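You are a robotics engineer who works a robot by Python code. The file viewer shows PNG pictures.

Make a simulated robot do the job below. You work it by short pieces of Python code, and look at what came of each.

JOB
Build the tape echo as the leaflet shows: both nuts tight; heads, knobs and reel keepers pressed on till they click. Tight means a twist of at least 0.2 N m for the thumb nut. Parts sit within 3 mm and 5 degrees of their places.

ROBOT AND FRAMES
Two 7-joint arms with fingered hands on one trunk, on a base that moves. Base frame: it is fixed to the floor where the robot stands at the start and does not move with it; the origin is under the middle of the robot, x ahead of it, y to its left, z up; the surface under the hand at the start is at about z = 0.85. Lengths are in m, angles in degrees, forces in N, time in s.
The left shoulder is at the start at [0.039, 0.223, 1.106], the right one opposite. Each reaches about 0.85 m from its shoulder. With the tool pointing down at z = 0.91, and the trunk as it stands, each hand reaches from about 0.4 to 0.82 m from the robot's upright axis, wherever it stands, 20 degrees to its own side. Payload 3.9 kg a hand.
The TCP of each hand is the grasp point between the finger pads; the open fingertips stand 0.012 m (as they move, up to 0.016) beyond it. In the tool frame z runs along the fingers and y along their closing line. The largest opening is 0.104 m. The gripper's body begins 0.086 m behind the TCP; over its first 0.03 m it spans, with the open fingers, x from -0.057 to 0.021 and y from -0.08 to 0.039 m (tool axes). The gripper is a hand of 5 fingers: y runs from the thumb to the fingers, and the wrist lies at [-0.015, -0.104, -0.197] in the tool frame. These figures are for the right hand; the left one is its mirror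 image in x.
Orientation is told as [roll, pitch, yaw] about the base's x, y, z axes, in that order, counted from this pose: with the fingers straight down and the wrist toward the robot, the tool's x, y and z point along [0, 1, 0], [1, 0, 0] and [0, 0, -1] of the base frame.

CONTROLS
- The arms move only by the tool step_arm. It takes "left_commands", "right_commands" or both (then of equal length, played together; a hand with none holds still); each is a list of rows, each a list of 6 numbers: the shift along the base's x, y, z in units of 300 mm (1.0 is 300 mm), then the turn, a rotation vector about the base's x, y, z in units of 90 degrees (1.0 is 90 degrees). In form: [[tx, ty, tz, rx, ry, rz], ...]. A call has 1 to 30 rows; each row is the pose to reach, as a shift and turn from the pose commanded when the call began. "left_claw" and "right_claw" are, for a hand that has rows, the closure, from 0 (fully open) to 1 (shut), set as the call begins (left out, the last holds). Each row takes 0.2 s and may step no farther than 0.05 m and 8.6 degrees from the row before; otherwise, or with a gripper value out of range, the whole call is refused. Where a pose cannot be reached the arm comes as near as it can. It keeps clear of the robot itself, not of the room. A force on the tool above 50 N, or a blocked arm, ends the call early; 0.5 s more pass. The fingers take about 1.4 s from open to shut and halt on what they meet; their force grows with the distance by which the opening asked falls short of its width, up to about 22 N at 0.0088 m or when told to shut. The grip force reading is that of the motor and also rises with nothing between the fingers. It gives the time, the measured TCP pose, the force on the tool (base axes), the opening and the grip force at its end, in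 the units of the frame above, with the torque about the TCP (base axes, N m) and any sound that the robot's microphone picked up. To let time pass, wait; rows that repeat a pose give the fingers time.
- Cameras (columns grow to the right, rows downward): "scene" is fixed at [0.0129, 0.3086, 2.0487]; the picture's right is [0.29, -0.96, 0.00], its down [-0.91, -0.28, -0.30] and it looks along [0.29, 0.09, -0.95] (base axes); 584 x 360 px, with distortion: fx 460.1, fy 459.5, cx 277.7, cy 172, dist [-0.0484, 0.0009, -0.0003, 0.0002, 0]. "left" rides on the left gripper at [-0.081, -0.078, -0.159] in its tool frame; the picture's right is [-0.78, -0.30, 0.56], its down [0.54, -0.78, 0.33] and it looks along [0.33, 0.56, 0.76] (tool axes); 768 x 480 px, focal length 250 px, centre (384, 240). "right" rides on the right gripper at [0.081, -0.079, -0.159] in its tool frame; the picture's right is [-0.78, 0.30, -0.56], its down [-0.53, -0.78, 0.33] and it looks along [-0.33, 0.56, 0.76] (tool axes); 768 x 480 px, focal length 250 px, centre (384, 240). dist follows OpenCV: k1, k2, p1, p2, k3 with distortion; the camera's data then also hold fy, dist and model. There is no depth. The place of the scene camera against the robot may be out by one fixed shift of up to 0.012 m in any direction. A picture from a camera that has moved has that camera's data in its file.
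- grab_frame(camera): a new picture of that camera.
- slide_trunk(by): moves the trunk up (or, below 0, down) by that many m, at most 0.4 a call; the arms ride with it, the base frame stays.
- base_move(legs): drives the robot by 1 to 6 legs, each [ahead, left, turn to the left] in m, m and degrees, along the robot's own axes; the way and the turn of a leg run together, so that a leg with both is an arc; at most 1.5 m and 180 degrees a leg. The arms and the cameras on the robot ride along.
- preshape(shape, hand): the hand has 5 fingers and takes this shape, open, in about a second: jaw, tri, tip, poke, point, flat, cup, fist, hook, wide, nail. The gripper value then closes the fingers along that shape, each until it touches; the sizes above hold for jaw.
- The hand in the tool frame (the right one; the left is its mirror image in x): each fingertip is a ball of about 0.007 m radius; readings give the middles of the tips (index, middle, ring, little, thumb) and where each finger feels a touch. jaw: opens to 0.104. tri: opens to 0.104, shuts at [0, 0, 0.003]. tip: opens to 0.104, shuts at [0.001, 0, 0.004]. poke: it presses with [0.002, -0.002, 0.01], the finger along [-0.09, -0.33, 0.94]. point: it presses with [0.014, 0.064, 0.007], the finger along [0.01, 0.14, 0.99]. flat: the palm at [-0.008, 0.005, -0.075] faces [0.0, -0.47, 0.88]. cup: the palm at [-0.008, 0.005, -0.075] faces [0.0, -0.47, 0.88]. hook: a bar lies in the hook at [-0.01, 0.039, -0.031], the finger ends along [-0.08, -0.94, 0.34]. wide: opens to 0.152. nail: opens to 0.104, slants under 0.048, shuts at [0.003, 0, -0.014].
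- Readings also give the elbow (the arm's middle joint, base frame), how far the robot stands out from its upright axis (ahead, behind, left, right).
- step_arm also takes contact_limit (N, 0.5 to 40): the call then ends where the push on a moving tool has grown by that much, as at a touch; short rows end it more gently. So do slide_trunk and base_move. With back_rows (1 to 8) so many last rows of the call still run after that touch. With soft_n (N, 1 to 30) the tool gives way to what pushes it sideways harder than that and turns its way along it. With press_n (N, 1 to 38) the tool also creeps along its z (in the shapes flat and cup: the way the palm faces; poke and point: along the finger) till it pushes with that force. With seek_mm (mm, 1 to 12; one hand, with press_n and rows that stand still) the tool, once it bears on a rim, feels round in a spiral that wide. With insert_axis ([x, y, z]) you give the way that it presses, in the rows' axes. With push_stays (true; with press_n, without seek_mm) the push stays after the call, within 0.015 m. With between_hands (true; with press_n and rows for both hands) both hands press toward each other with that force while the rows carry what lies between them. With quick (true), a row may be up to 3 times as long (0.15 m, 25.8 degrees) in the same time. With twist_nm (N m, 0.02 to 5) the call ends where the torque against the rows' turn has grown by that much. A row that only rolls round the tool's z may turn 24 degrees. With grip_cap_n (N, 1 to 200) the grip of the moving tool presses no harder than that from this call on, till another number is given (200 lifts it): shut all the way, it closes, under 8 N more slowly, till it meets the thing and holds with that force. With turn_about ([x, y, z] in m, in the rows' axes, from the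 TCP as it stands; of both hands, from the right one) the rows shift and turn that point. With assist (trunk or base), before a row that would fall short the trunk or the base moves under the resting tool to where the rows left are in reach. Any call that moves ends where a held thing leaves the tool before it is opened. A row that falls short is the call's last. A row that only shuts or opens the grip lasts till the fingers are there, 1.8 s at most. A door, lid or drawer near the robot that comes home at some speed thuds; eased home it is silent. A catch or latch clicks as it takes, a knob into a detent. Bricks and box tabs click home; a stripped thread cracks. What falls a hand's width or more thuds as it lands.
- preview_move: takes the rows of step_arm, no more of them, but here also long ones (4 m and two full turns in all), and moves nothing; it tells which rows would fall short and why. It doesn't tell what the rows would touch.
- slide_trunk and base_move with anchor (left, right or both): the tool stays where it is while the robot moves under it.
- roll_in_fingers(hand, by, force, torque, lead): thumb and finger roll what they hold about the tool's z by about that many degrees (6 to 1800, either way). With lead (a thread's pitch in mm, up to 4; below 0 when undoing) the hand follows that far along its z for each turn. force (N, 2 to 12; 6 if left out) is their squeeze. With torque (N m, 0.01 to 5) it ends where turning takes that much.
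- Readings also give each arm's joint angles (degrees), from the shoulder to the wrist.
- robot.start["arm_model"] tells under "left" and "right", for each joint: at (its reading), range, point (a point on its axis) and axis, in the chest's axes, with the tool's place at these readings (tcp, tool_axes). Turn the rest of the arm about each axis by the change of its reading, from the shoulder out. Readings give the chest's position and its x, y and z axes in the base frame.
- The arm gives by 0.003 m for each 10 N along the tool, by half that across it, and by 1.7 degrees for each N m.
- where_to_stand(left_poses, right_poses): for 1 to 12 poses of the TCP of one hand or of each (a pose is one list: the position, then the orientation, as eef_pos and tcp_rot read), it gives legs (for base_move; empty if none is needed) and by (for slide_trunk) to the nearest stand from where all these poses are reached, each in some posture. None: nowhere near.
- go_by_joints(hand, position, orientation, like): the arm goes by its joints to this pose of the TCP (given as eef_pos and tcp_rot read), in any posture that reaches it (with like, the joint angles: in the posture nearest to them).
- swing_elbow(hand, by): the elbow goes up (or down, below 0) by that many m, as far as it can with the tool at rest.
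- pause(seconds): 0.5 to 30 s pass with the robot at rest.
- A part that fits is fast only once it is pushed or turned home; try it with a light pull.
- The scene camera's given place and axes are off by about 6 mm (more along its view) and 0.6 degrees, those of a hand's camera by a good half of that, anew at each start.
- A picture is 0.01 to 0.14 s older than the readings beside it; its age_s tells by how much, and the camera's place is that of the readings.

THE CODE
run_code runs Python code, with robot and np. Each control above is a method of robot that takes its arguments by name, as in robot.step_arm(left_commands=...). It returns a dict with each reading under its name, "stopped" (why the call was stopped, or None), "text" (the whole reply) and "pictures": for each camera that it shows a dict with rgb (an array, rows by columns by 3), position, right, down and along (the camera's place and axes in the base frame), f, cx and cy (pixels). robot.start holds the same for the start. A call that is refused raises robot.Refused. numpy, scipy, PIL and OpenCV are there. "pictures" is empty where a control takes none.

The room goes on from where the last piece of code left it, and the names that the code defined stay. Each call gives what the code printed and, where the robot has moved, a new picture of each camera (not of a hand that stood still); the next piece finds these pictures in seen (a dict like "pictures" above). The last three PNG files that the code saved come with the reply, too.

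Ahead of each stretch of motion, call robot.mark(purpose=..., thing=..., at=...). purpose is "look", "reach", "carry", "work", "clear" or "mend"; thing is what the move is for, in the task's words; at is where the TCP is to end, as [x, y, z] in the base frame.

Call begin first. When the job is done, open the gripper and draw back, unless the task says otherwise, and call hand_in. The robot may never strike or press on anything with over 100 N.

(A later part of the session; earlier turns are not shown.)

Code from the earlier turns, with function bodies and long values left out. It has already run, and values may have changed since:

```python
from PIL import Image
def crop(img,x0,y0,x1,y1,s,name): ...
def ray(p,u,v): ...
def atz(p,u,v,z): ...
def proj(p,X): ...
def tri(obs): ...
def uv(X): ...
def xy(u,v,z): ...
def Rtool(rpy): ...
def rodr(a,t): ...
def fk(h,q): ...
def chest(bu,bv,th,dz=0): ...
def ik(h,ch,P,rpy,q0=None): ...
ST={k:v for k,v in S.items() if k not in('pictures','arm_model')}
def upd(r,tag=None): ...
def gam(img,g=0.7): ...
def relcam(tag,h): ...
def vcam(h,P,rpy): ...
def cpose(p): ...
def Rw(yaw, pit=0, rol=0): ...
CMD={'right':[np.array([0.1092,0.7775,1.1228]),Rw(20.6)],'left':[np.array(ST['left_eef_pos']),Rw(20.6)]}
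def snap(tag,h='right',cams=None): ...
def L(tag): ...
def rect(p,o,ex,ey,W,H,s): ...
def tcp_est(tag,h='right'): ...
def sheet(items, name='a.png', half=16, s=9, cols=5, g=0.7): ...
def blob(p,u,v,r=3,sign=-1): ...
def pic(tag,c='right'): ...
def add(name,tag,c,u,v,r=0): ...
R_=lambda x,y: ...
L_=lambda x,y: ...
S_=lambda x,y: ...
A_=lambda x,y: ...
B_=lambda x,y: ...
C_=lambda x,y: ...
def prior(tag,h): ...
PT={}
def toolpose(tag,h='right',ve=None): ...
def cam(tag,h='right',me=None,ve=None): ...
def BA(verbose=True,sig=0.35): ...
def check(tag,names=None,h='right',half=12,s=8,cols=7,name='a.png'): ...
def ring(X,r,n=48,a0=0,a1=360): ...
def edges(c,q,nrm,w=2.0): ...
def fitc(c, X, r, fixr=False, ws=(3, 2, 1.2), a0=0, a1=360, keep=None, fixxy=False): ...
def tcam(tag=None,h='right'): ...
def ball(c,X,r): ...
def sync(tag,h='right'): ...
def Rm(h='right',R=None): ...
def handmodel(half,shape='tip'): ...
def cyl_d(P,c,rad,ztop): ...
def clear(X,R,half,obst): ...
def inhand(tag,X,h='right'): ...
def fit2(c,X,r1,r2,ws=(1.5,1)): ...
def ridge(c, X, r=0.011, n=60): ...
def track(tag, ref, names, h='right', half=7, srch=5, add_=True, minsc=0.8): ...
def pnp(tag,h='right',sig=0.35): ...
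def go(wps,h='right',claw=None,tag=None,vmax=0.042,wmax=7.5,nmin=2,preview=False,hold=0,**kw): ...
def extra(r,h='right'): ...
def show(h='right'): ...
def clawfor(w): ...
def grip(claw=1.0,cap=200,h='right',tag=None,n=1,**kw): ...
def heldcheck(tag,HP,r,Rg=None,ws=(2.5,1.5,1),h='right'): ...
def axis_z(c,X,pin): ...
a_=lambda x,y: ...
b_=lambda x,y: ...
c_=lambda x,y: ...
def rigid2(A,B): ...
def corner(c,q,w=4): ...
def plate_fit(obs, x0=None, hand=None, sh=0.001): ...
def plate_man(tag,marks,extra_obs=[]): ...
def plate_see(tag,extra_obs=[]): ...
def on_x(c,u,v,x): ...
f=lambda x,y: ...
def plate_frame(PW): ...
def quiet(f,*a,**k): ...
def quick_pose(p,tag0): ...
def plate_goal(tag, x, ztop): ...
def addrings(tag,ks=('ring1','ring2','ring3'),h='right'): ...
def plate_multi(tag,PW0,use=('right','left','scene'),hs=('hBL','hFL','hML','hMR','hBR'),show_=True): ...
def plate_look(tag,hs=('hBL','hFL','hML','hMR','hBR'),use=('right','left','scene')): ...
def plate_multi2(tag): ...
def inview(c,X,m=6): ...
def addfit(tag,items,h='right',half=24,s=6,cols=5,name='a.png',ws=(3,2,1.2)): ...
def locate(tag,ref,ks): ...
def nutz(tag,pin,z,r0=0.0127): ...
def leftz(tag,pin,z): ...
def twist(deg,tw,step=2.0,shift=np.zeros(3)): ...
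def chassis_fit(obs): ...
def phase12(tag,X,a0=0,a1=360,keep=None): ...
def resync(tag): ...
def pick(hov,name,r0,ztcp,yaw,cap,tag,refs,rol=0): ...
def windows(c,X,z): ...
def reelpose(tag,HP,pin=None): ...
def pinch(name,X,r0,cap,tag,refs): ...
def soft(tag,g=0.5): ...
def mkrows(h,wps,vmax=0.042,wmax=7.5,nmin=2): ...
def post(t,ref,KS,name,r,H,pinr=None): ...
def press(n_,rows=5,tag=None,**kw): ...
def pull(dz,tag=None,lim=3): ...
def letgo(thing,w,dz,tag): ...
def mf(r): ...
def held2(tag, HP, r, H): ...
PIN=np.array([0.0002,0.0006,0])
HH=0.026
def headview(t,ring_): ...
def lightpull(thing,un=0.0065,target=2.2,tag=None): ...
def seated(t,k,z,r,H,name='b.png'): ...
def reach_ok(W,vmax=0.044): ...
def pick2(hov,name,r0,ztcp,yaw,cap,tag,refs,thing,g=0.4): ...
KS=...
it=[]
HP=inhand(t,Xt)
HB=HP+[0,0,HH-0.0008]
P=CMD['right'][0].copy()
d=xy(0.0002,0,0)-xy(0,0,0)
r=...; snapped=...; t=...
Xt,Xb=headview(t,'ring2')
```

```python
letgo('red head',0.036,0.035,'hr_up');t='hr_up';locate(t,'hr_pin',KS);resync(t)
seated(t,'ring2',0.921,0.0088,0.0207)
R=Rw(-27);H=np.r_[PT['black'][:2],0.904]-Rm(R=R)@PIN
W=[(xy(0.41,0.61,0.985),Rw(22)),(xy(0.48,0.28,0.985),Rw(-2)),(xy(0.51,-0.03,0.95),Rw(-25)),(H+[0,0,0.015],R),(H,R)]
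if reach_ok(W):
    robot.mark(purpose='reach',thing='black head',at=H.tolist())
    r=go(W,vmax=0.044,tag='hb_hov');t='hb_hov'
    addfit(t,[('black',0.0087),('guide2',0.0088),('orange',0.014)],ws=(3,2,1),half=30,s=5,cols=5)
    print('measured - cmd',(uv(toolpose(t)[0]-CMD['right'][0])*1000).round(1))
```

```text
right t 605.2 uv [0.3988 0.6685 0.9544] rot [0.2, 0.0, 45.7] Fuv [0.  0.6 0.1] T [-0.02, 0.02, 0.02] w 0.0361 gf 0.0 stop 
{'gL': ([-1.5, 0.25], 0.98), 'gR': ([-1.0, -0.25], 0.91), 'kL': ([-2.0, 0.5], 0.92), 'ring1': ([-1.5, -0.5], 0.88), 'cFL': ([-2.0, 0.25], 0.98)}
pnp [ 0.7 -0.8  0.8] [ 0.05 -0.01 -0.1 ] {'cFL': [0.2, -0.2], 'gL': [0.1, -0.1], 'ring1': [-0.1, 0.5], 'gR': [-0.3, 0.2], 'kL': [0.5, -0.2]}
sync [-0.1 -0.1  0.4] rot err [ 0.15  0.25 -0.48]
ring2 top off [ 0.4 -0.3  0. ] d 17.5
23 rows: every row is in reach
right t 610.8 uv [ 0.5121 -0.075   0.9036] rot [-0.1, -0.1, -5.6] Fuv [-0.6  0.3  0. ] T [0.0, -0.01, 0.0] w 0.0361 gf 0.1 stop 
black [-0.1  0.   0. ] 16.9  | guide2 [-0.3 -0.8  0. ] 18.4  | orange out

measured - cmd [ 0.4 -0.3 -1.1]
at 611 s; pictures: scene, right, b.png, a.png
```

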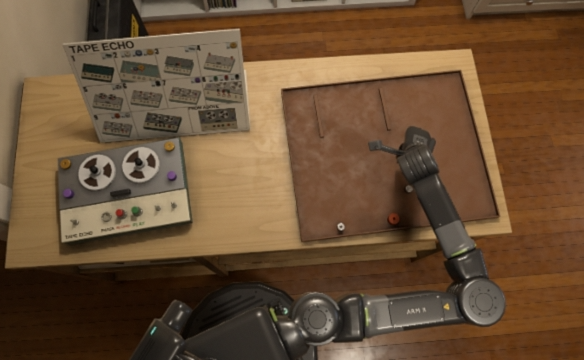

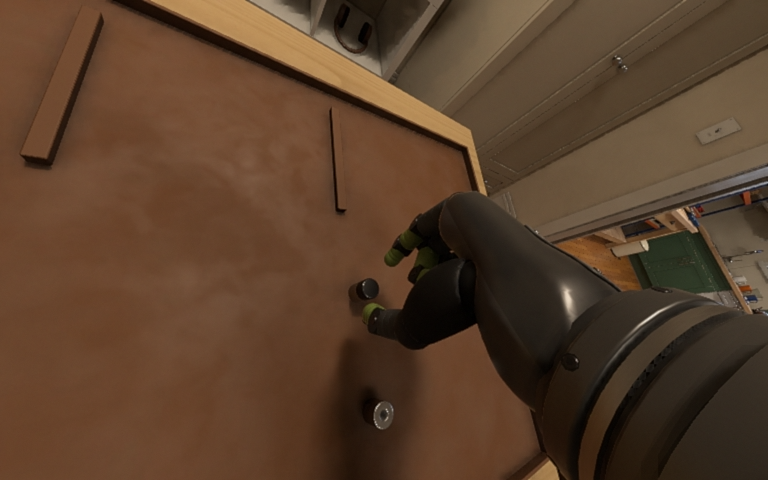

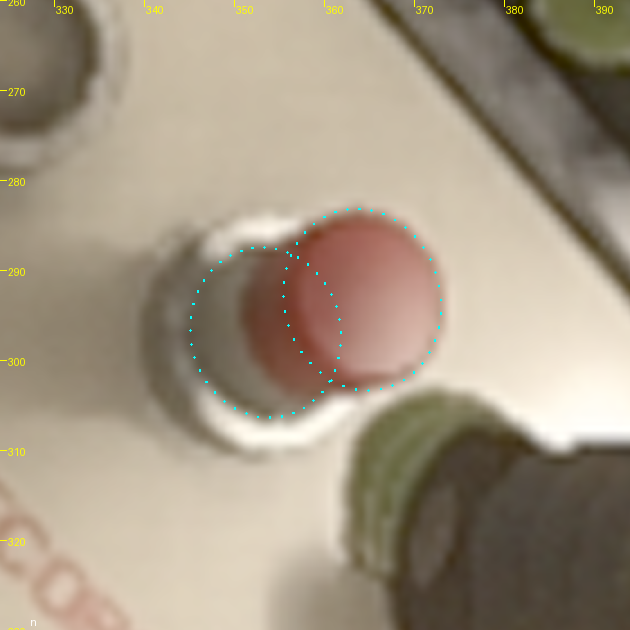

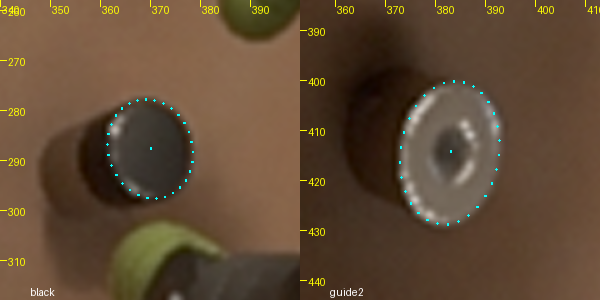

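```python
PIN=np.array([0.0006,0.0006,0])
HP=pick2(t,'black',0.0087,0.8770,-27,10,'hb_grip',[],'black head')
```

```text
soft sync [ 0.4 -0.3 -1.1]
right t 612.5 uv [ 0.511  -0.0745  0.8768] rot [-0.1, -0.1, -5.6] Fuv [-0.9 -1.  -0.4] T [0.01, 0.0, -0.02] w 0.0361 gf 0.1 stop 
before pinch, in hand [ 1.6  1.3 -3.6] d 16.8
right t 614.6 uv [ 0.5112 -0.0743  0.8771] rot [-0.1, -0.1, -5.6] Fuv [-1.8 -0.9 -0.3] T [-0.01, -0.02, -0.01] w 0.015 gf 10.0 stop 
   right_mean force: [-0.16, -0.06, 0.15]
   right_touch: [[0.0012, 0.0099, 0.0042], -, -, -, [0.0005, -0.0085, 0.0023]]
  tips [0.0012, 0.0144, 0.0041] [-0.0001, -0.0128, 0.0018]
part [ 0.5135 -0.0743  0.8798] d 16.8 in hand [ 1.6  1.7 -3.4]
at 615 s; pictures: scene, right, b.png
```

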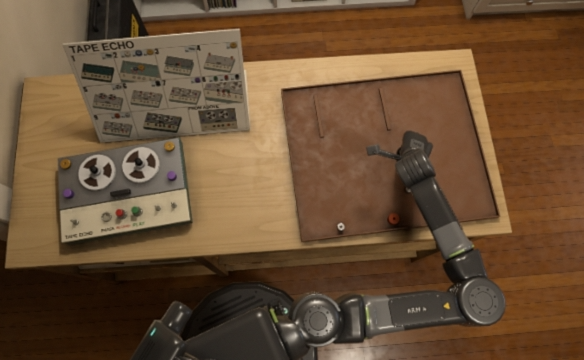

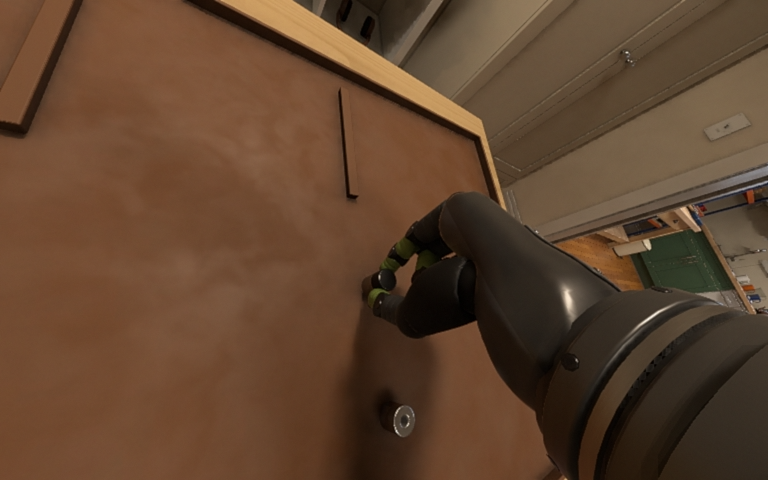

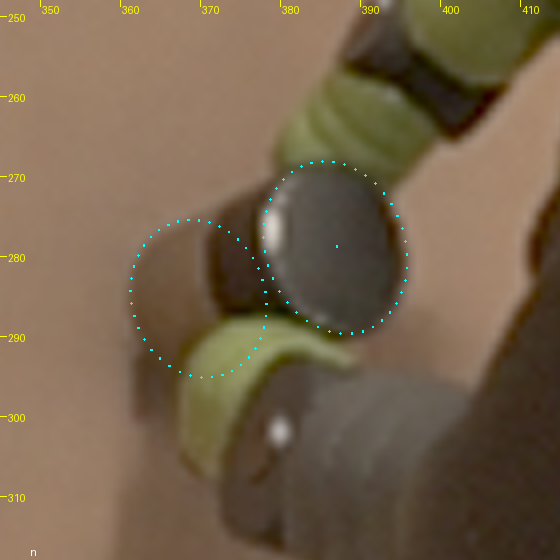

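```python
soft('hb_grip');P=CMD['right'][0].copy();R=Rw(27);T=PT['ring1']+[0,0,HH+0.007]-Rm(R=R)@HP
robot.mark(purpose='carry',thing='black head to the ERASE ring',at=T.tolist())
W=[(P+[0,0,0.008],None),(P+[0,0,0.04],None),(xy(0.505,0.0,0.96),Rw(-22)),(xy(0.475,0.30,0.99),Rw(0)),(xy(0.40,0.66,0.99),Rw(25)),(T+[0,0,0.033],R),(T,R)]
if reach_ok(W):
    r=go(W,vmax=0.044,claw=1.0,tag='hb_pin');t='hb_pin'
    for k in('pP',): add(k,'hr_pin','right',*proj(cam('hr_pin'),PT[k]))
    KS=['gL','gR','pP','kL','cFL'];locate(t,'hr_pin',KS)
    print(check(t,['gL','gR','pP','kL','studL','cFL'],name='b.png'))
    Xt,Xb=headview(t,'ring1')
```

```text
soft sync [-1.  -0.1 -0.6]
26 rows: every row is in reach
right t 620.9 uv [0.393  0.7029 0.9287] rot [-0.4, -0.1, 48.3] Fuv [-0.1 -0.4 -0.3] T [0.01, -0.01, 0.01] w 0.0154 gf 5.0 stop 
   right_touch: [[0.0006, 0.0101, 0.0035], -, -, -, [0.0021, -0.0068, 0.0023]]
{'gL': ([-0.5, 1.0], 0.93), 'gR': ([0.5, 0.25], 0.92), 'pP': ([0.75, 0.25], 0.98), 'kL': ([-0.75, -0.5], 0.92), 'cFL': ([0.0, 1.25], 0.97)}
pnp [0.2 0.4 0.2] [ 0.09  0.05 -0.16] {'cFL': [-0.3, -0.4], 'gL': [0.5, -0.2], 'pP': [-0.4, -0.1], 'gR': [-0.1, 0.1], 'kL': [0.5, 1.0]}
{'gL': array([315.2, 201.6]), 'gR': array([502. , 432.9]), 'pP': array([474.3, 399.4]), 'kL': array([443.8, 196.8]), 'studL': array([402.2, 139.6]), 'cFL': array([221.1, 202.7])}
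top shift [ 1.1 -0.2 -0. ] bottom vs top [-0.9  0.1 26. ]
top [0.3931 0.7061 0.9322] top to ring [  0.1  -0.3 -31.7] bottom to ring [-0.5  0.5 -5.7]
measured - cmd [ 0.6 -0.6 -1.3]
at 621 s; pictures: scene, right, b.png, a.png
```

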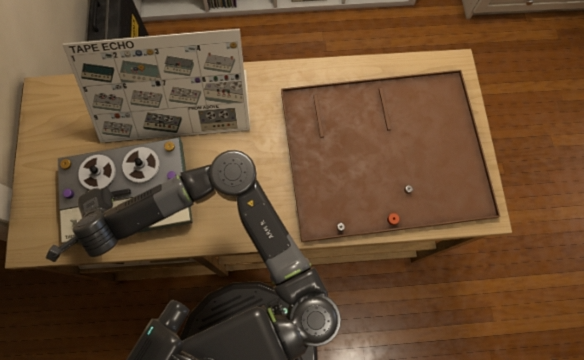

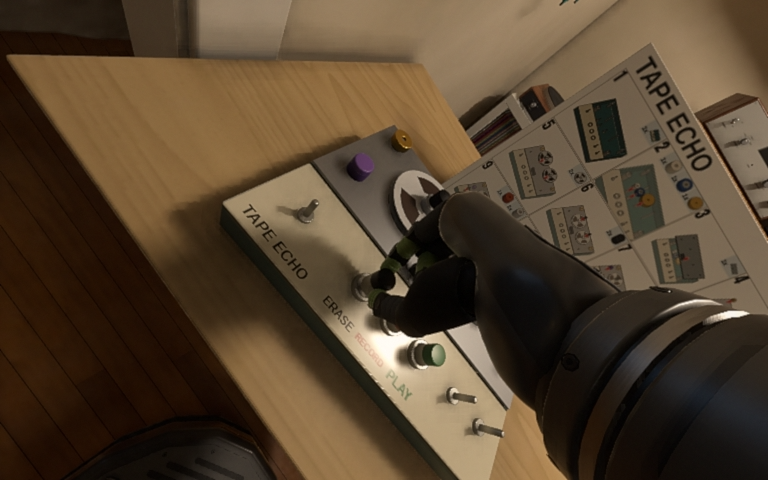

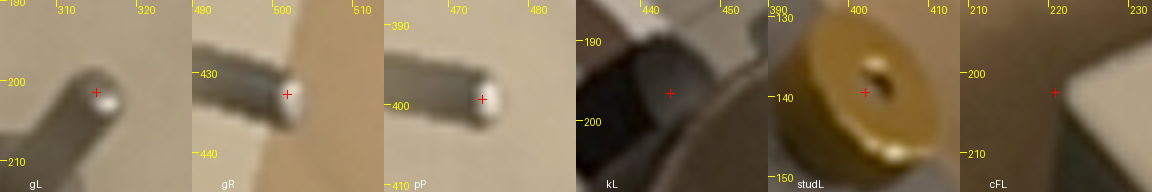

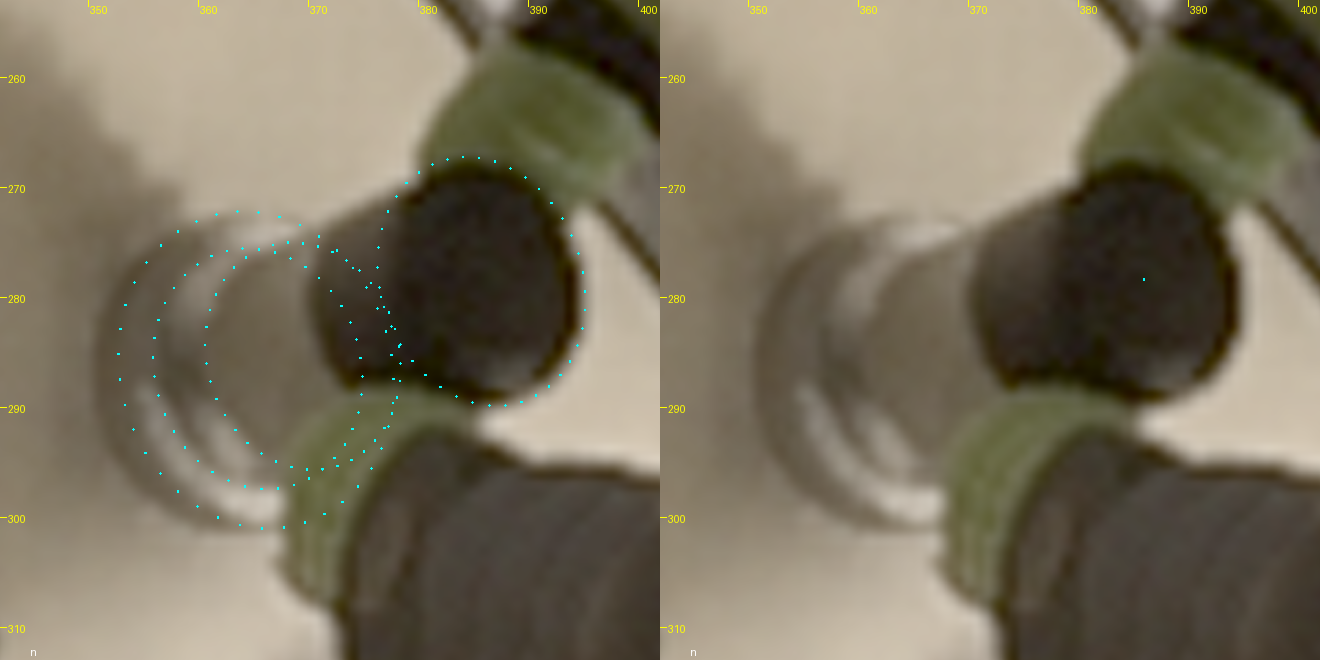

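```python
HP=inhand(t,Xt);HB=inhand(t,Xb);soft(t);BI=xy(0.0005,0,0)-xy(0,0,0);T=PT['ring1']+BI+[0,0,0.0018]-toolpose(t)[1]@HB;P=CMD['right'][0].copy()
robot.mark(purpose='carry',thing='black head into the ERASE ring',at=(T-[0,0,0.007]).tolist())
r=go([(np.r_[T[:2],P[2]-0.002],None),(T,None)],vmax=0.003,contact_limit=2.5,tag='hb_m');t='hb_m'
locate(t,'hb_pin',KS);Xb0=toolpose(t)[0]+toolpose(t)[1]@HB;print('bottom to ring',(uv(PT['ring1']-Xb0)*1000).round(1))
Xt,Xb=headview(t,'ring1')
```

```text
soft sync [ 0.6 -0.6 -1.3]
right t 622.0 uv [0.3932 0.7048 0.9259] rot [-0.3, -0.1, 48.3] Fuv [-0.2 -1.  -0.2] T [-0.01, 0.0, -0.01] w 0.0154 gf 4.9 stop 
   right_touch: [[0.0012, 0.0104, 0.0046], -, -, -, [0.0019, -0.0063, 0.0032]]
{'gL': ([-1.75, -1.25], 0.99), 'gR': ([-1.25, -1.5], 0.98), 'pP': ([-1.5, -1.25], 0.99), 'kL': ([-1.25, -1.0], 0.97), 'cFL': ([-2.25, -1.25], 0.99)}
pnp [ 0.4 -1.5  0.3] [ 0.04  0.03 -0.11] {'cFL': [-0.1, -0.2], 'gL': [0.3, -0.1], 'pP': [-0.2, -0.2], 'gR': [-0.0, 0.2], 'kL': [0.4, 0.9]}
bottom to ring [-1.   0.7 -3.1]
top shift [ 0. -0. -0.] bottom vs top [-0.6 -0.  26. ]
top [0.3936 0.706  0.9296] top to ring [ -0.4  -0.1 -29.1] bottom to ring [-0.7  0.5 -3.1]
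measured - cmd [ 0.5 -0.7  1.3]
at 622 s; pictures: scene, a.png
```

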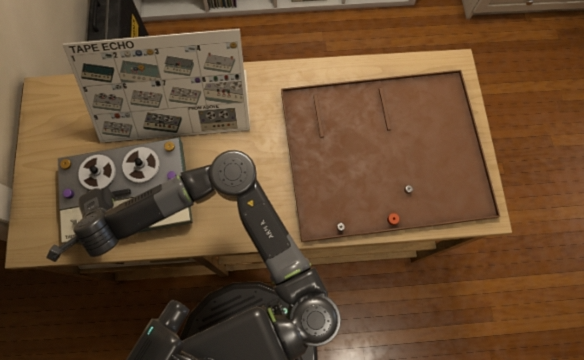

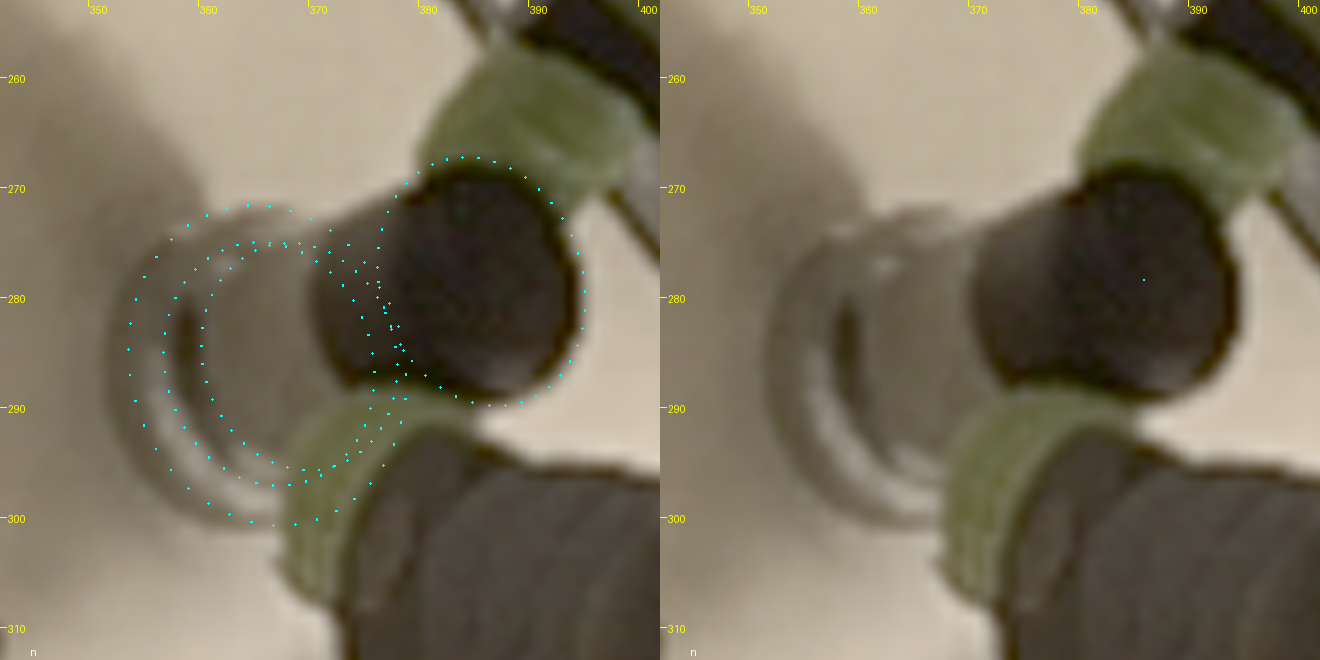

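```python
P=CMD['right'][0].copy();d=xy(-0.0002,0.0003,0)-xy(0,0,0)
r=go([(P+d-[0,0,0.001],None),(P+d-[0,0,0.0085],None)],vmax=0.002,contact_limit=3,tag='hb_in');t='hb_in';snapped='snap' in r['text']
locate(t,'hb_m',KS);Xb=toolpose(t)[0]+toolpose(t)[1]@HB;print('bottom',uv(Xb),'to ring',(uv(PT['ring1']-Xb)*1000).round(1))
if Xb[2]<0.8975:
    robot.mark(purpose='work',thing='press the black head home',at=(CMD['right'][0]-[0,0,0.002]).tolist())
    r=press(11,5,'hb_pr');t='hb_pr';locate(t,'hb_m',KS);snapped|='snap' in r['text']
    if snapped: r,F=lightpull('the black head',tag='hb_pull')
Xt,Xb=headview(t,'ring1')
```

```text
right t 624.0 uv [0.3924 0.7039 0.9184] rot [-0.3, -0.2, 48.3] Fuv [ 0.4 -1.   2.3] T [0.01, -0.04, -0.02] w 0.0131 gf 5.3 stop 
   right_touch: [[0.0008, 0.0096, 0.0052], -, -, -, [0.0018, -0.007, 0.003]]
{'gL': ([-0.5, 0.75], 0.98), 'gR': ([0.25, 0.25], 0.96), 'pP': ([0.25, 0.25], 0.99), 'kL': ([0.0, 0.0], 0.86), 'cFL': ([-0.25, 0.75], 1.0)}
pnp [0.3 0.2 0.1] [ 0.05  0.05 -0.09] {'cFL': [-0.3, -0.2], 'gL': [0.5, -0.3], 'pP': [-0.3, -0.2], 'gR': [-0.0, 0.1], 'kL': [0.2, 1.1]}
bottom [0.3942 0.7062 0.8956] to ring [-1.  -0.3  4.9]
right t 625.1 uv [0.3932 0.7035 0.916 ] rot [-0.2, -0.4, 48.1] Fuv [ 1.4 -3.5 11.1] T [0.02, 0.0, 0.0] w 0.014 gf 9.8 stop 
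   right_mean force: [1.8, -1.36, 7.08]
   right_touch: [[0.0023, 0.0094, 0.0046], -, -, -, [0.0024, -0.0075, 0.0031]]
   heard: snap
{'gL': ([-1.75, 0.25], 0.99), 'gR': ([-0.75, 0.0], 0.96), 'pP': ([-0.75, 0.0], 0.99), 'kL': ([-0.75, -0.25], 0.89), 'cFL': ([-1.75, 0.25], 1.0)}
pnp [ 0.8 -0.5  0.3] [ 0.04  0.05 -0.1 ] {'cFL': [-0.2, -0.2], 'gL': [0.5, -0.3], 'pP': [-0.2, -0.2], 'gR': [0.0, 0.2], 'kL': [0.2, 1.0]}
right t 626.2 uv [0.3924 0.7049 0.917 ] rot [-0.2, 0.0, 48.3] Fuv [ 1.5 -0.9  1.4] T [0.02, -0.01, -0.01] w 0.0127 gf 10.1 stop 
   right_mean force: [2.02, -1.11, 1.75]
   right_touch: [[0.0006, 0.0099, 0.0051], -, -, -, [0.0022, -0.0068, 0.0031]]
right t 627.3 uv [0.3927 0.7039 0.9184] rot [-0.3, 0.0, 48.3] Fuv [-0.  -0.6 -3.7] T [0.02, 0.03, 0.0] w 0.0131 gf 9.7 stop 
   right_mean force: [1.37, -0.13, -3.74]
   right_touch: [[0.0004, 0.0105, 0.0051], -, -, -, [0.0018, -0.0078, 0.0026]]
pull [ 0.9 -0.3 -3.7] rose mm 2.4
top shift [-0.9  0.5  0. ] bottom vs top [-0.3 -0.4 26. ]
top [0.3945 0.7057 0.9194] top to ring [ -1.3   0.2 -18.9] bottom to ring [-1.3  0.6  7.1]
measured - cmd [ 0.9 -0.7 -2.4]
at 627 s; pictures: scene, right, a.png
```

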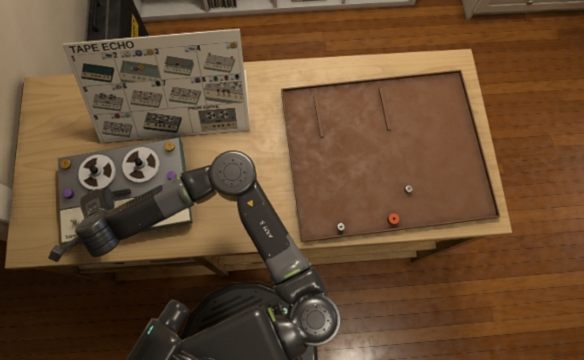

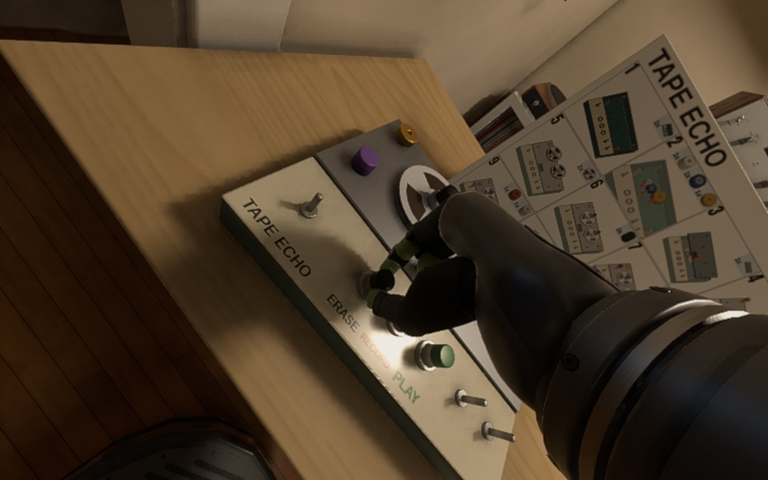

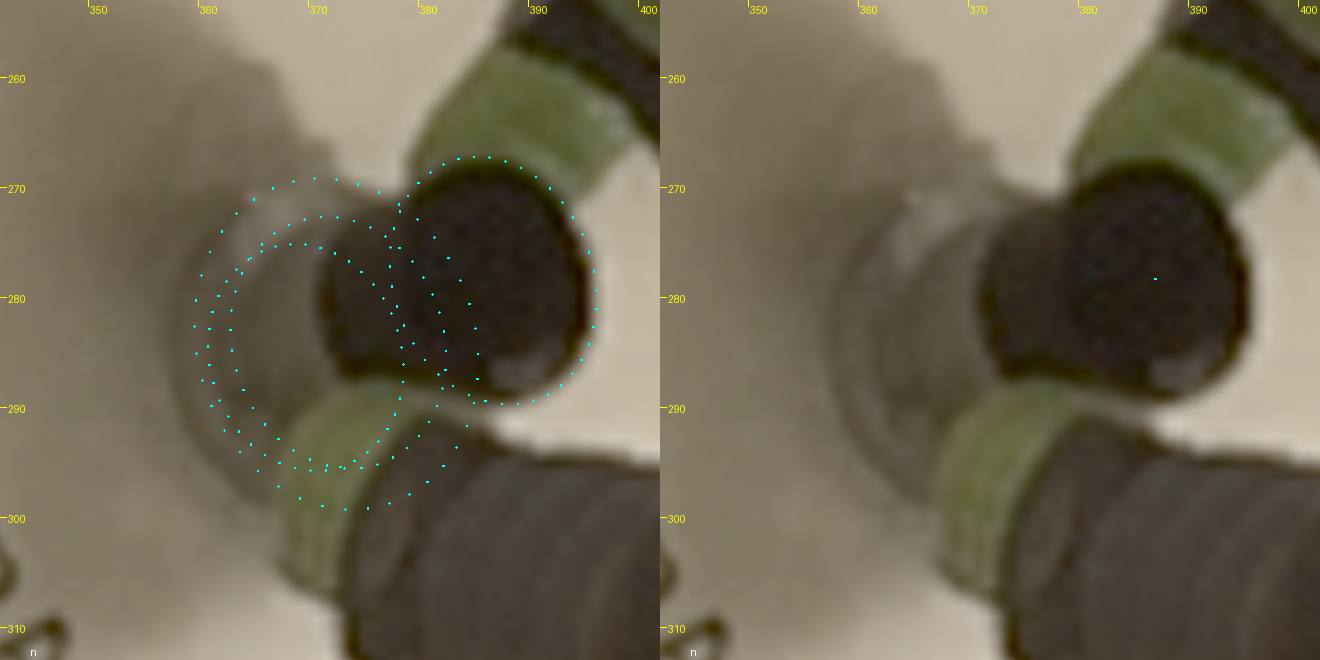

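```python
letgo('black head',0.046,0.045,'hb_up');t='hb_up';locate(t,'hb_pin',KS);resync(t)
seated(t,'ring1',0.921,0.0088,0.0207)
def pose(X,yaw): return list(map(float,X))+[0,0,21+yaw]
for y1 in(-20,-40,-60,-75):
    ps=[pose(np.r_[PT['orange'][:2],0.87],-45),pose(np.r_[PT['guide1'][:2],0.87],y1),pose(np.r_[PT['guide1'][:2],0.93],y1),pose(np.r_[PT['guide2'][:2],0.87],-35),pose(np.r_[PT['gL'][:2],0.915],30),pose(np.r_[PT['gR'][:2],0.915],20),pose(np.r_[PT['pP'][:2],0.915],20)]
    r=robot.where_to_stand(right_poses=ps);print(y1,r['text'] if isinstance(r,dict) and 'text' in r else r)
```

```text
right t 630.5 uv [0.3915 0.705  0.9646] rot [-0.2, 0.0, 48.3] Fuv [ 0.  -0.4 -0.7] T [-0.01, 0.02, -0.01] w 0.0435 gf 0.1 stop 
{'gL': ([-1.5, -0.25], 0.99), 'gR': ([-1.0, -0.75], 0.89), 'pP': ([-1.5, -0.5], 0.99), 'kL': ([-2.5, -0.5], 0.72), 'cFL': ([-2.0, 0.0], 0.99)}
pnp [ 0.7 -0.8  0.7] [ 0.02  0.01 -0.11] {'cFL': [0.1, -0.3], 'gL': [0.4, -0.0], 'pP': [-0.0, 0.0], 'gR': [-0.2, 0.4]}
sync [0.7 0.2 1.3] rot err [-0.11 -0.06  0.18]
ring1 top off [ 0.2 -0.3  0. ] d 17.7
-20 legs: [[0.0, 0.15, 0.0]]
by: 0.0
-40 legs: [[0.0, 0.15, 0.0]]
by: 0.0
-60 legs: [[0.0, 0.15, 0.0]]
by: 0.0
-75 legs: [[0.0, 0.075, 0.0]]
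by: 0.1
at 631 s; pictures: scene, right, b.png
```

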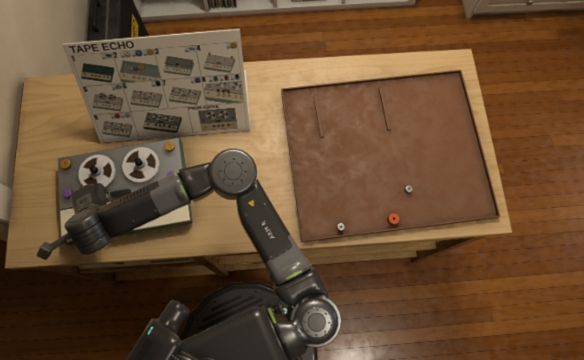

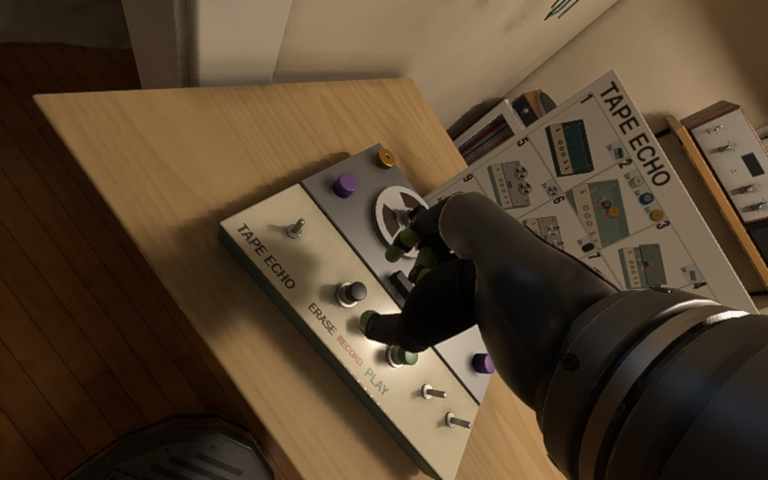

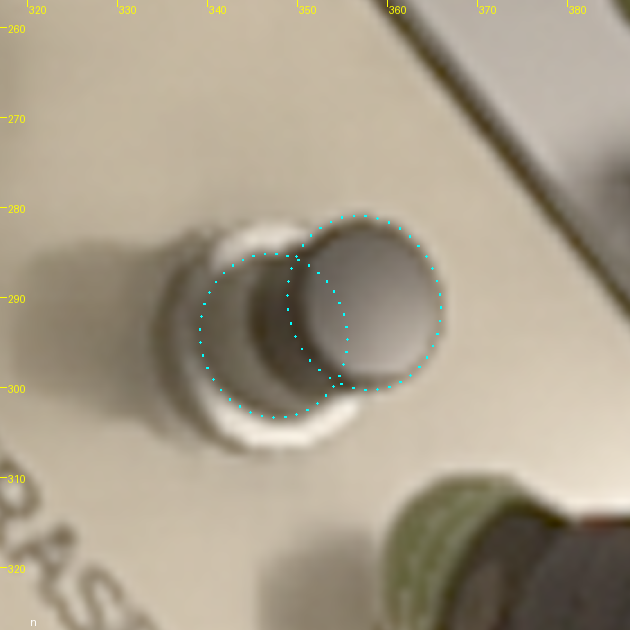

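```python
c=cam('hb_up');print('table FL corner',uv(atz(c,35,95,0.85)),'table BL',uv(atz(c,412,78,0.85)))
from numpy.linalg import lstsq
def tri(obs):
    A=[];b=[]
    for c,q in obs:
        o,d=ray(c,*q);d=d/np.linalg.norm(d);M=np.eye(3)-np.outer(d,d);A.append(M);b.append(M@o)
    return lstsq(np.vstack(A),np.concatenate(b),rcond=None)[0]
# vertical edge of the door frame, from its bearing in two pictures
def bearing(c,q):
    o,d=ray(c,*q);return uv(o)[:2],uv(d)[:2]/np.linalg.norm(d[:2])
o1,d1=bearing(cam('hb_up'),(192,50));o2,d2=bearing(cam('r1_in2'),(228,30))
s=np.linalg.solve(np.c_[d1,-d2],o2-o1);print('door frame edge uv',o1+s[0]*d1)
print('left hand',uv(np.array(ST['left_eef_pos'])),'elbow',uv(np.array(ST['left_elbow'])))
cp=np.array(ST['chest position']);cR=np.array(ST['chest axes']).T
for sh in((-0.10,0.045),(-0.11,0.03),(-0.115,0.02)):
    dv=xy(*sh,0)-xy(0,0,0);print('shift',sh)
    for k,z,yw in(('guide1',0.87,-25),('guide1',0.87,-40),('guide1',0.93,-40),('orange',0.87,-35),('guide2',0.87,-30),('gL',0.915,27),('gL',0.96,27),('gR',0.915,16),('pP',0.915,16)):
        q,e,m,el=ik('right',(cp+dv,cR),np.r_[PT[k][:2],z],[0,0,21+yw],q0=np.array(ST['right_joint angles']));print('  ',k,z,yw,'err',round(e,1),'margin',round(m,1),'j4',round(q[3]))
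```

```text
table FL corner [0.2887 0.9869 0.85  ] table BL [0.8429 0.9838 0.85  ]
door frame edge uv [0.4123 1.0028]
left hand [0.1807 0.8447 1.1534] elbow [-0.1777  0.9093  1.2139]
shift (-0.1, 0.045)
   guide1 0.87 -25 err 0.0 margin 2.8 j4 141
   guide1 0.87 -40 err 0.0 margin 2.6 j4 141
   guide1 0.93 -40 err 0.0 margin 2.8 j4 141
   orange 0.87 -35 err 0.0 margin 21.3 j4 123
   guide2 0.87 -30 err 0.0 margin 33.7 j4 101
   gL 0.915 27 err 0.0 margin 17.0 j4 68
   gL 0.96 27 err 0.0 margin 16.9 j4 67
   gR 0.915 16 err 0.0 margin 30.3 j4 114
   pP 0.915 16 err 0.0 margin 35.6 j4 108
shift (-0.11, 0.03)
   guide1 0.87 -25 err 0.0 margin 3.2 j4 141
   guide1 0.87 -40 err 0.0 margin 3.4 j4 141
   guide1 0.93 -40 err 0.0 margin 3.6 j4 140
   orange 0.87 -35 err 0.0 margin 20.6 j4 123
   guide2 0.87 -30 err 0.0 margin 35.7 j4 102
   gL 0.915 27 err 0.0 margin 14.0 j4 61
   gL 0.96 27 err 0.0 margin 13.7 j4 60
   gR 0.915 16 err 0.0 margin 34.2 j4 110
   pP 0.915 16 err 0.0 margin 38.9 j4 104
shift (-0.115, 0.02)
   guide1 0.87 -25 err 0.0 margin 3.3 j4 141
   guide1 0.87 -40 err 0.0 margin 3.7 j4 140
   guide1 0.93 -40 err 0.0 margin 3.9 j4 140
   orange 0.87 -35 err 0.0 margin 19.9 j4 124
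   guide2 0.87 -30 err 0.0 margin 36.8 j4 102
   gL 0.915 27 err 0.0 margin 11.8 j4 56
   gL 0.96 27 err 0.0 margin 11.4 j4 55
   gR 0.915 16 err 0.0 margin 36.6 j4 107
   pP 0.915 16 err 0.0 margin 39.4 j4 102
at 631 s; pictures: none, as the robot has not moved
```

```python
for sh in((-0.125,0.0),(-0.135,0.0)):
    dv=xy(*sh,0)-xy(0,0,0);print('shift',sh)
    for k,z,yw in(('guide1',0.87,-20),('guide1',0.87,-30),('guide1',0.96,-25),('orange',0.87,-30),('guide2',0.87,-30),('gL',0.915,27),('gL',0.96,27),('gL',0.96,35),('gR',0.915,16),('pP',0.915,16)):
        q,e,m,el=ik('right',(cp+dv,cR),np.r_[PT[k][:2],z],[0,0,21+yw],q0=np.array(ST['right_joint angles']));print('  ',k,z,yw,'err',round(e,1),'margin',round(m,1),'j4',round(q[3]))
Image.fromarray(gam(robot.grab_frame(camera='left')['pictures']['left']['rgb'],0.55).astype(np.uint8)).resize((1536,960),Image.LANCZOS).save('a.png')
print(ST['robot x, y, heading'],ST['stands out'])
```

```text
shift (-0.125, 0.0)
   guide1 0.87 -20 err 0.0 margin 3.9 j4 140
   guide1 0.87 -30 err 0.0 margin 3.8 j4 140
   guide1 0.96 -25 err 0.0 margin 5.1 j4 139
   orange 0.87 -30 err 0.0 margin 19.3 j4 125
   guide2 0.87 -30 err 0.0 margin 39.2 j4 104
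   gL 0.915 27 err 0.0 margin 6.5 j4 46
   gL 0.96 27 err 0.0 margin 6.0 j4 44
   gL 0.96 35 err 0.0 margin 8.6 j4 46
   gR 0.915 16 err 0.0 margin 40.0 j4 102
   pP 0.915 16 err 0.0 margin 40.4 j4 96
shift (-0.135, 0.0)
   guide1 0.87 -20 err 0.0 margin 5.8 j4 138
   guide1 0.87 -30 err 0.0 margin 5.7 j4 138
   guide1 0.96 -25 err 0.0 margin 7.0 j4 137
   orange 0.87 -30 err 0.0 margin 21.0 j4 123
   guide2 0.87 -30 err 0.0 margin 40.9 j4 102
   gL 0.915 27 err 0.0 margin 5.9 j4 43
   gL 0.96 27 err 0.0 margin 5.3 j4 41
   gL 0.96 35 err 0.0 margin 8.0 j4 43
   gR 0.915 16 err 0.0 margin 40.7 j4 101
   pP 0.915 16 err 0.0 margin 41.0 j4 94
[-0.1482, 0.377, 41.4] [0.527, 0.41, 0.608, 0.277]
at 631 s; pictures: a.png
```

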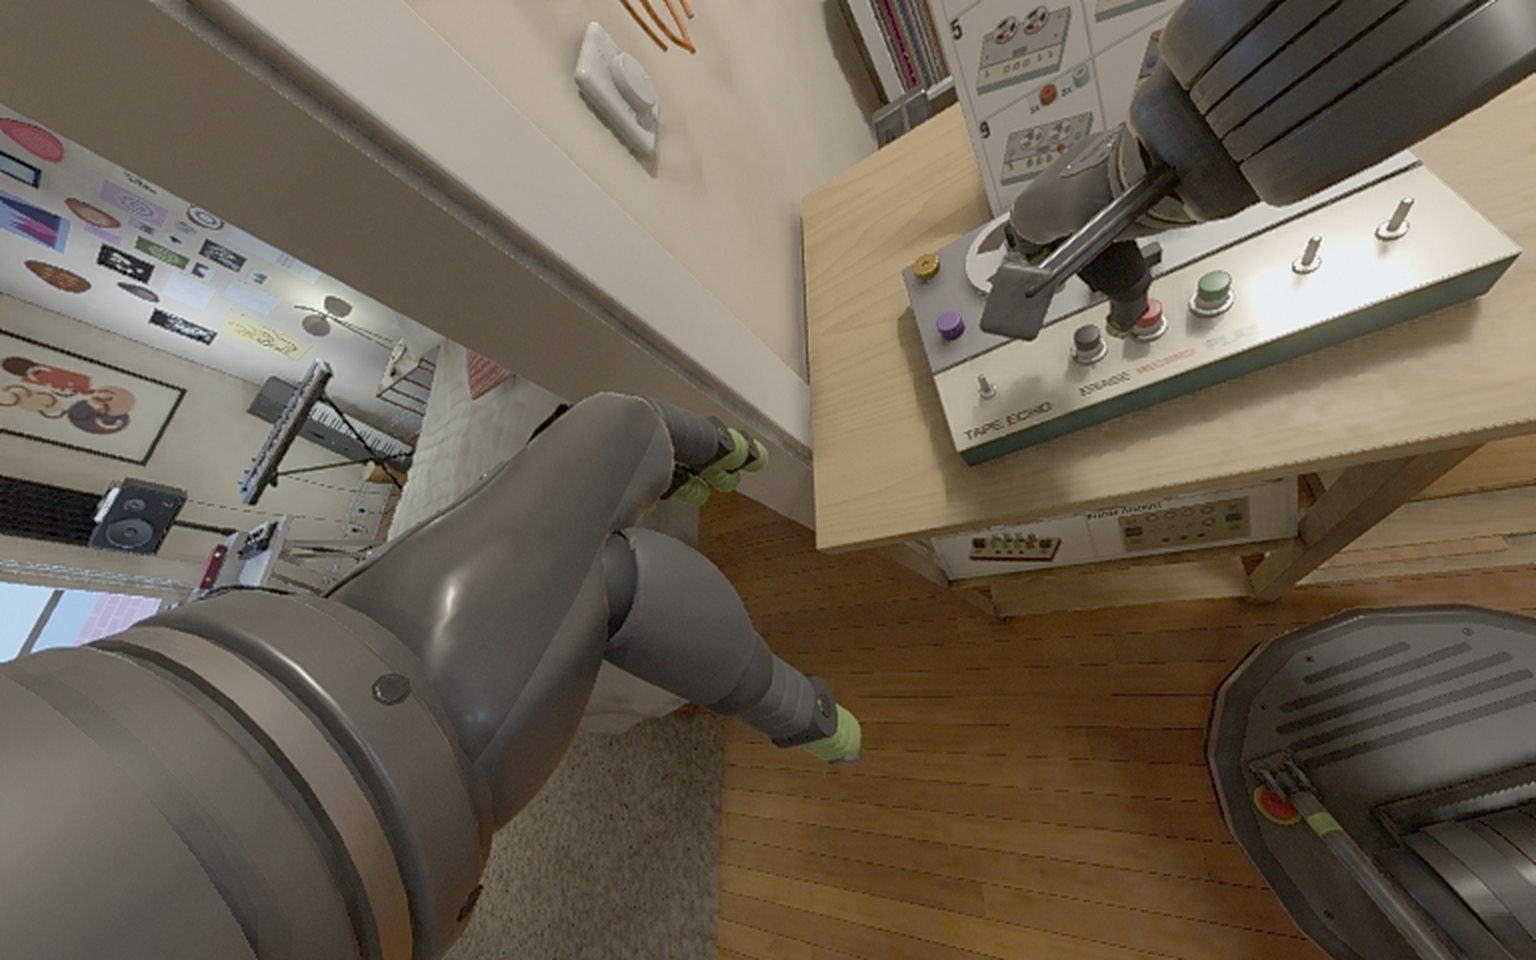

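```python
R=Rw(-30);H=np.r_[PT['orange'][:2],0.897]-Rm(R=R)@PIN
robot.mark(purpose='reach',thing='orange pinch roller',at=H.tolist())
r=robot.base_move(legs=[[-0.1218,0.0453,0]]);upd(r);show('right');extra(r);print(r['stopped'],r['robot x, y, heading'],uv(np.r_[r['robot x, y, heading'][:2],0]))
snap('standC');CMD['right'][0]=np.array(r['right_eef_pos']);t='standC'
print(check(t,['gL','gR','pP','kL','kR','cFL','cFR'],name='b.png'))
```

```text
right t 632.4 uv [0.263  0.7051 0.9655] rot [-0.2, 0.0, 48.5] Fuv [-0.6  0.9  0.5] T [-0.03, -0.04, -0.03] w 0.0435 gf 0.1 stop 
None [-0.2729, 0.333, 41.7] [-0.1354  0.4087  0.    ]
{'gL': array([392.3, 178.7]), 'gR': array([509.5, 334.9]), 'pP': array([491.4, 311.3]), 'kL': array([468. , 180.2]), 'kR': array([510.7, 240.5]), 'cFL': array([336.8, 178.3]), 'cFR': array([495.1, 381.5])}
at 632 s; pictures: scene, right, left, b.png
```

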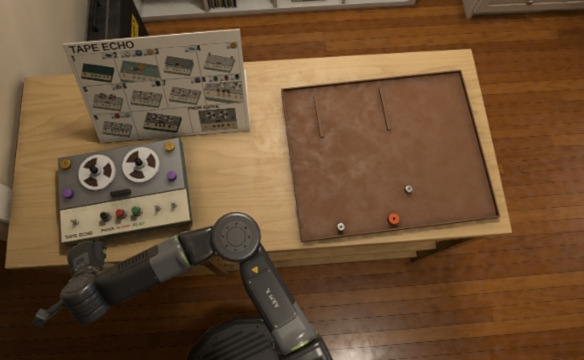

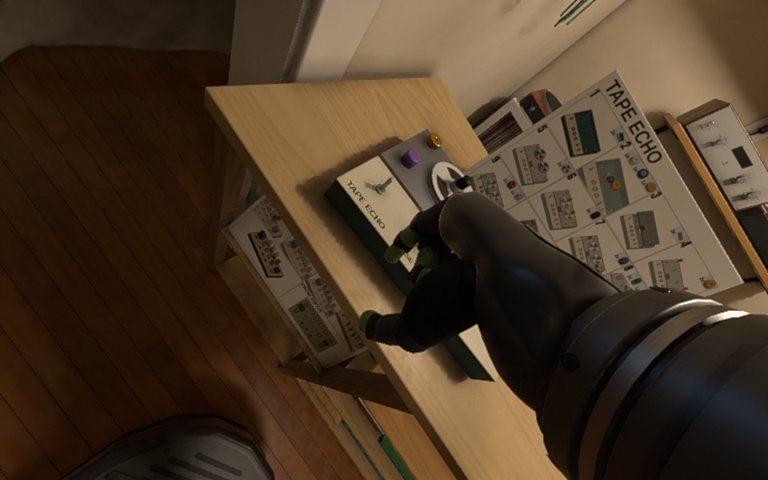

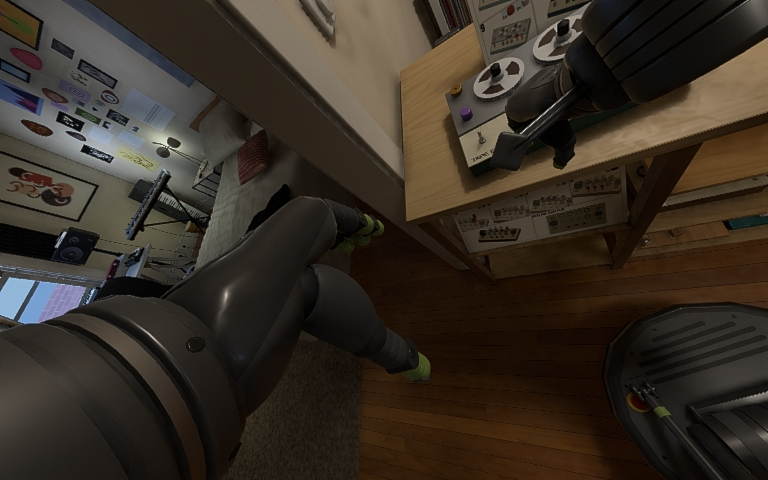

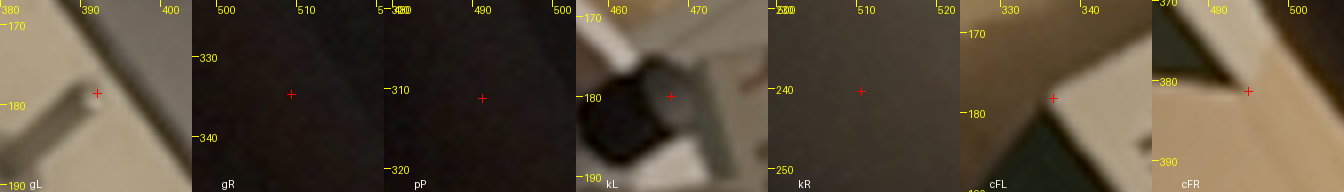

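```python
resync(t)
W=[(xy(0.30,0.60,0.985),Rw(22)),(xy(0.37,0.30,0.98),Rw(-3)),(xy(0.35,0.02,0.945),Rw(-28)),(H+[0,0,0.015],R),(H,R)]
if reach_ok(W):
    r=go(W,vmax=0.044,claw=clawfor(0.047),tag='or_hov');t='or_hov'
    addfit(t,[('orange',0.014),('guide2',0.0088),('guide1',0.0088)],ws=(3,2,1),half=30,s=6,cols=5)
    print('measured - cmd',(uv(toolpose(t)[0]-CMD['right'][0])*1000).round(1))
```

```text
sync [-0.1 -0.2 -1.3] rot err [-0.02 -0.04  0.25]
23 rows: every row is in reach
right t 637.8 uv [ 0.3404 -0.0328  0.8978] rot [-0.1, 0.1, -8.9] Fuv [ 0.9 -0.1 -0.1] T [-0.01, 0.01, -0.05] w 0.0451 gf 0.0 stop 
orange [0.4 0.1 0. ] 27.8  | guide2 [ 1.5 -0.   0. ] 17.4  | guide1 [0.2 0.2 0. ] 17.9  | 
measured - cmd [ 1.1 -0.2  0.9]
at 638 s; pictures: scene, right, a.png
```

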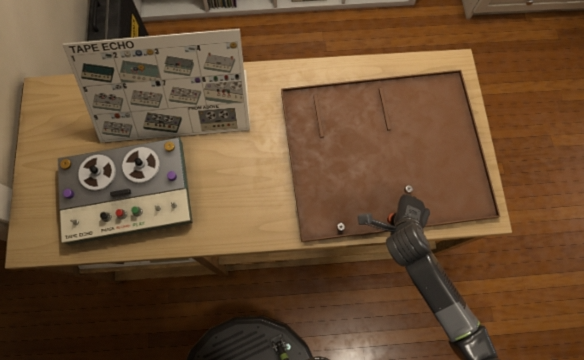

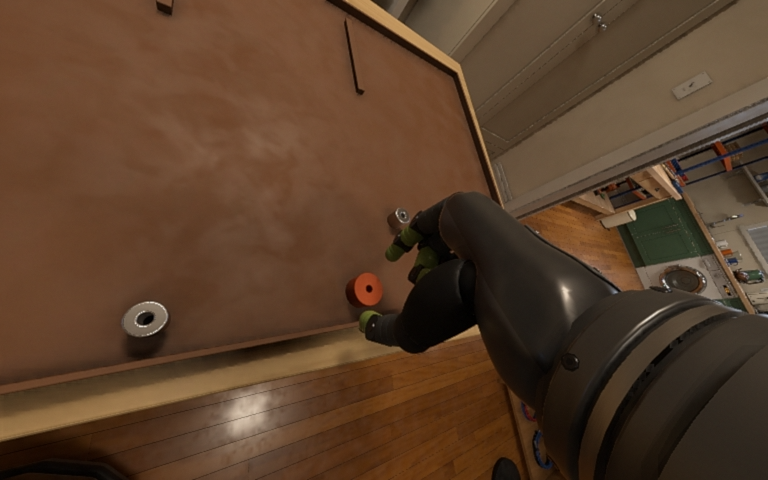

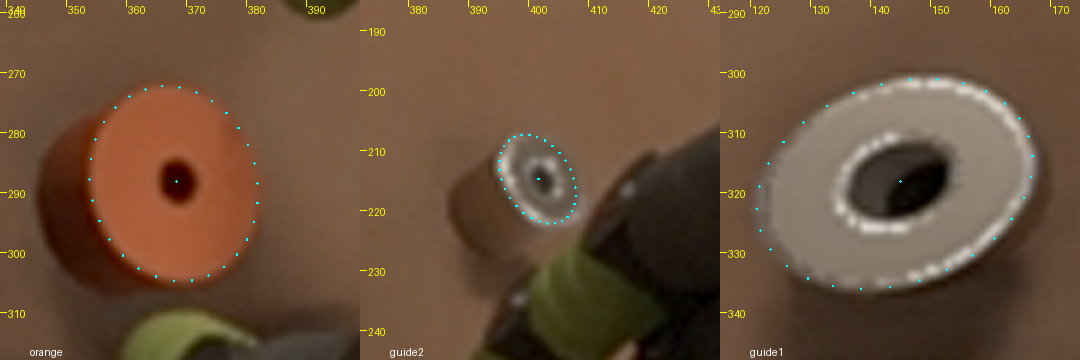

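```python
c=cam('or_hov');c2=cam('hr_grip')
for z in(0.858,0.862,0.866,0.87):
    print(z,[uv(atz(c,*q,z))[:2].round(4).tolist() for q in((0,385),(200,349),(340,324))],[uv(atz(c2,*q,z))[:2].round(4).tolist() for q in((300,459),(490,384))])
crop(gam(c['rgb'],0.6),200,250,480,400,5,'a.png');crop(gam(c2['rgb'],0.6),260,340,540,480,5,'b.png')
```

```text
0.858 [[0.3075, 0.1543], [0.3111, 0.083], [0.3155, -0.0095]] [[0.3147, 0.0695], [0.3204, -0.1173]]
0.862 [[0.3076, 0.1528], [0.3111, 0.083], [0.3154, -0.0077]] [[0.3162, 0.0707], [0.3217, -0.1119]]
0.866 [[0.3077, 0.1514], [0.3111, 0.083], [0.3154, -0.0058]] [[0.3176, 0.0719], [0.3231, -0.1065]]
0.87 [[0.3078, 0.1499], [0.3111, 0.0829], [0.3153, -0.004]] [[0.3191, 0.0731], [0.3244, -0.1011]]
at 638 s; pictures: a.png, b.png
```

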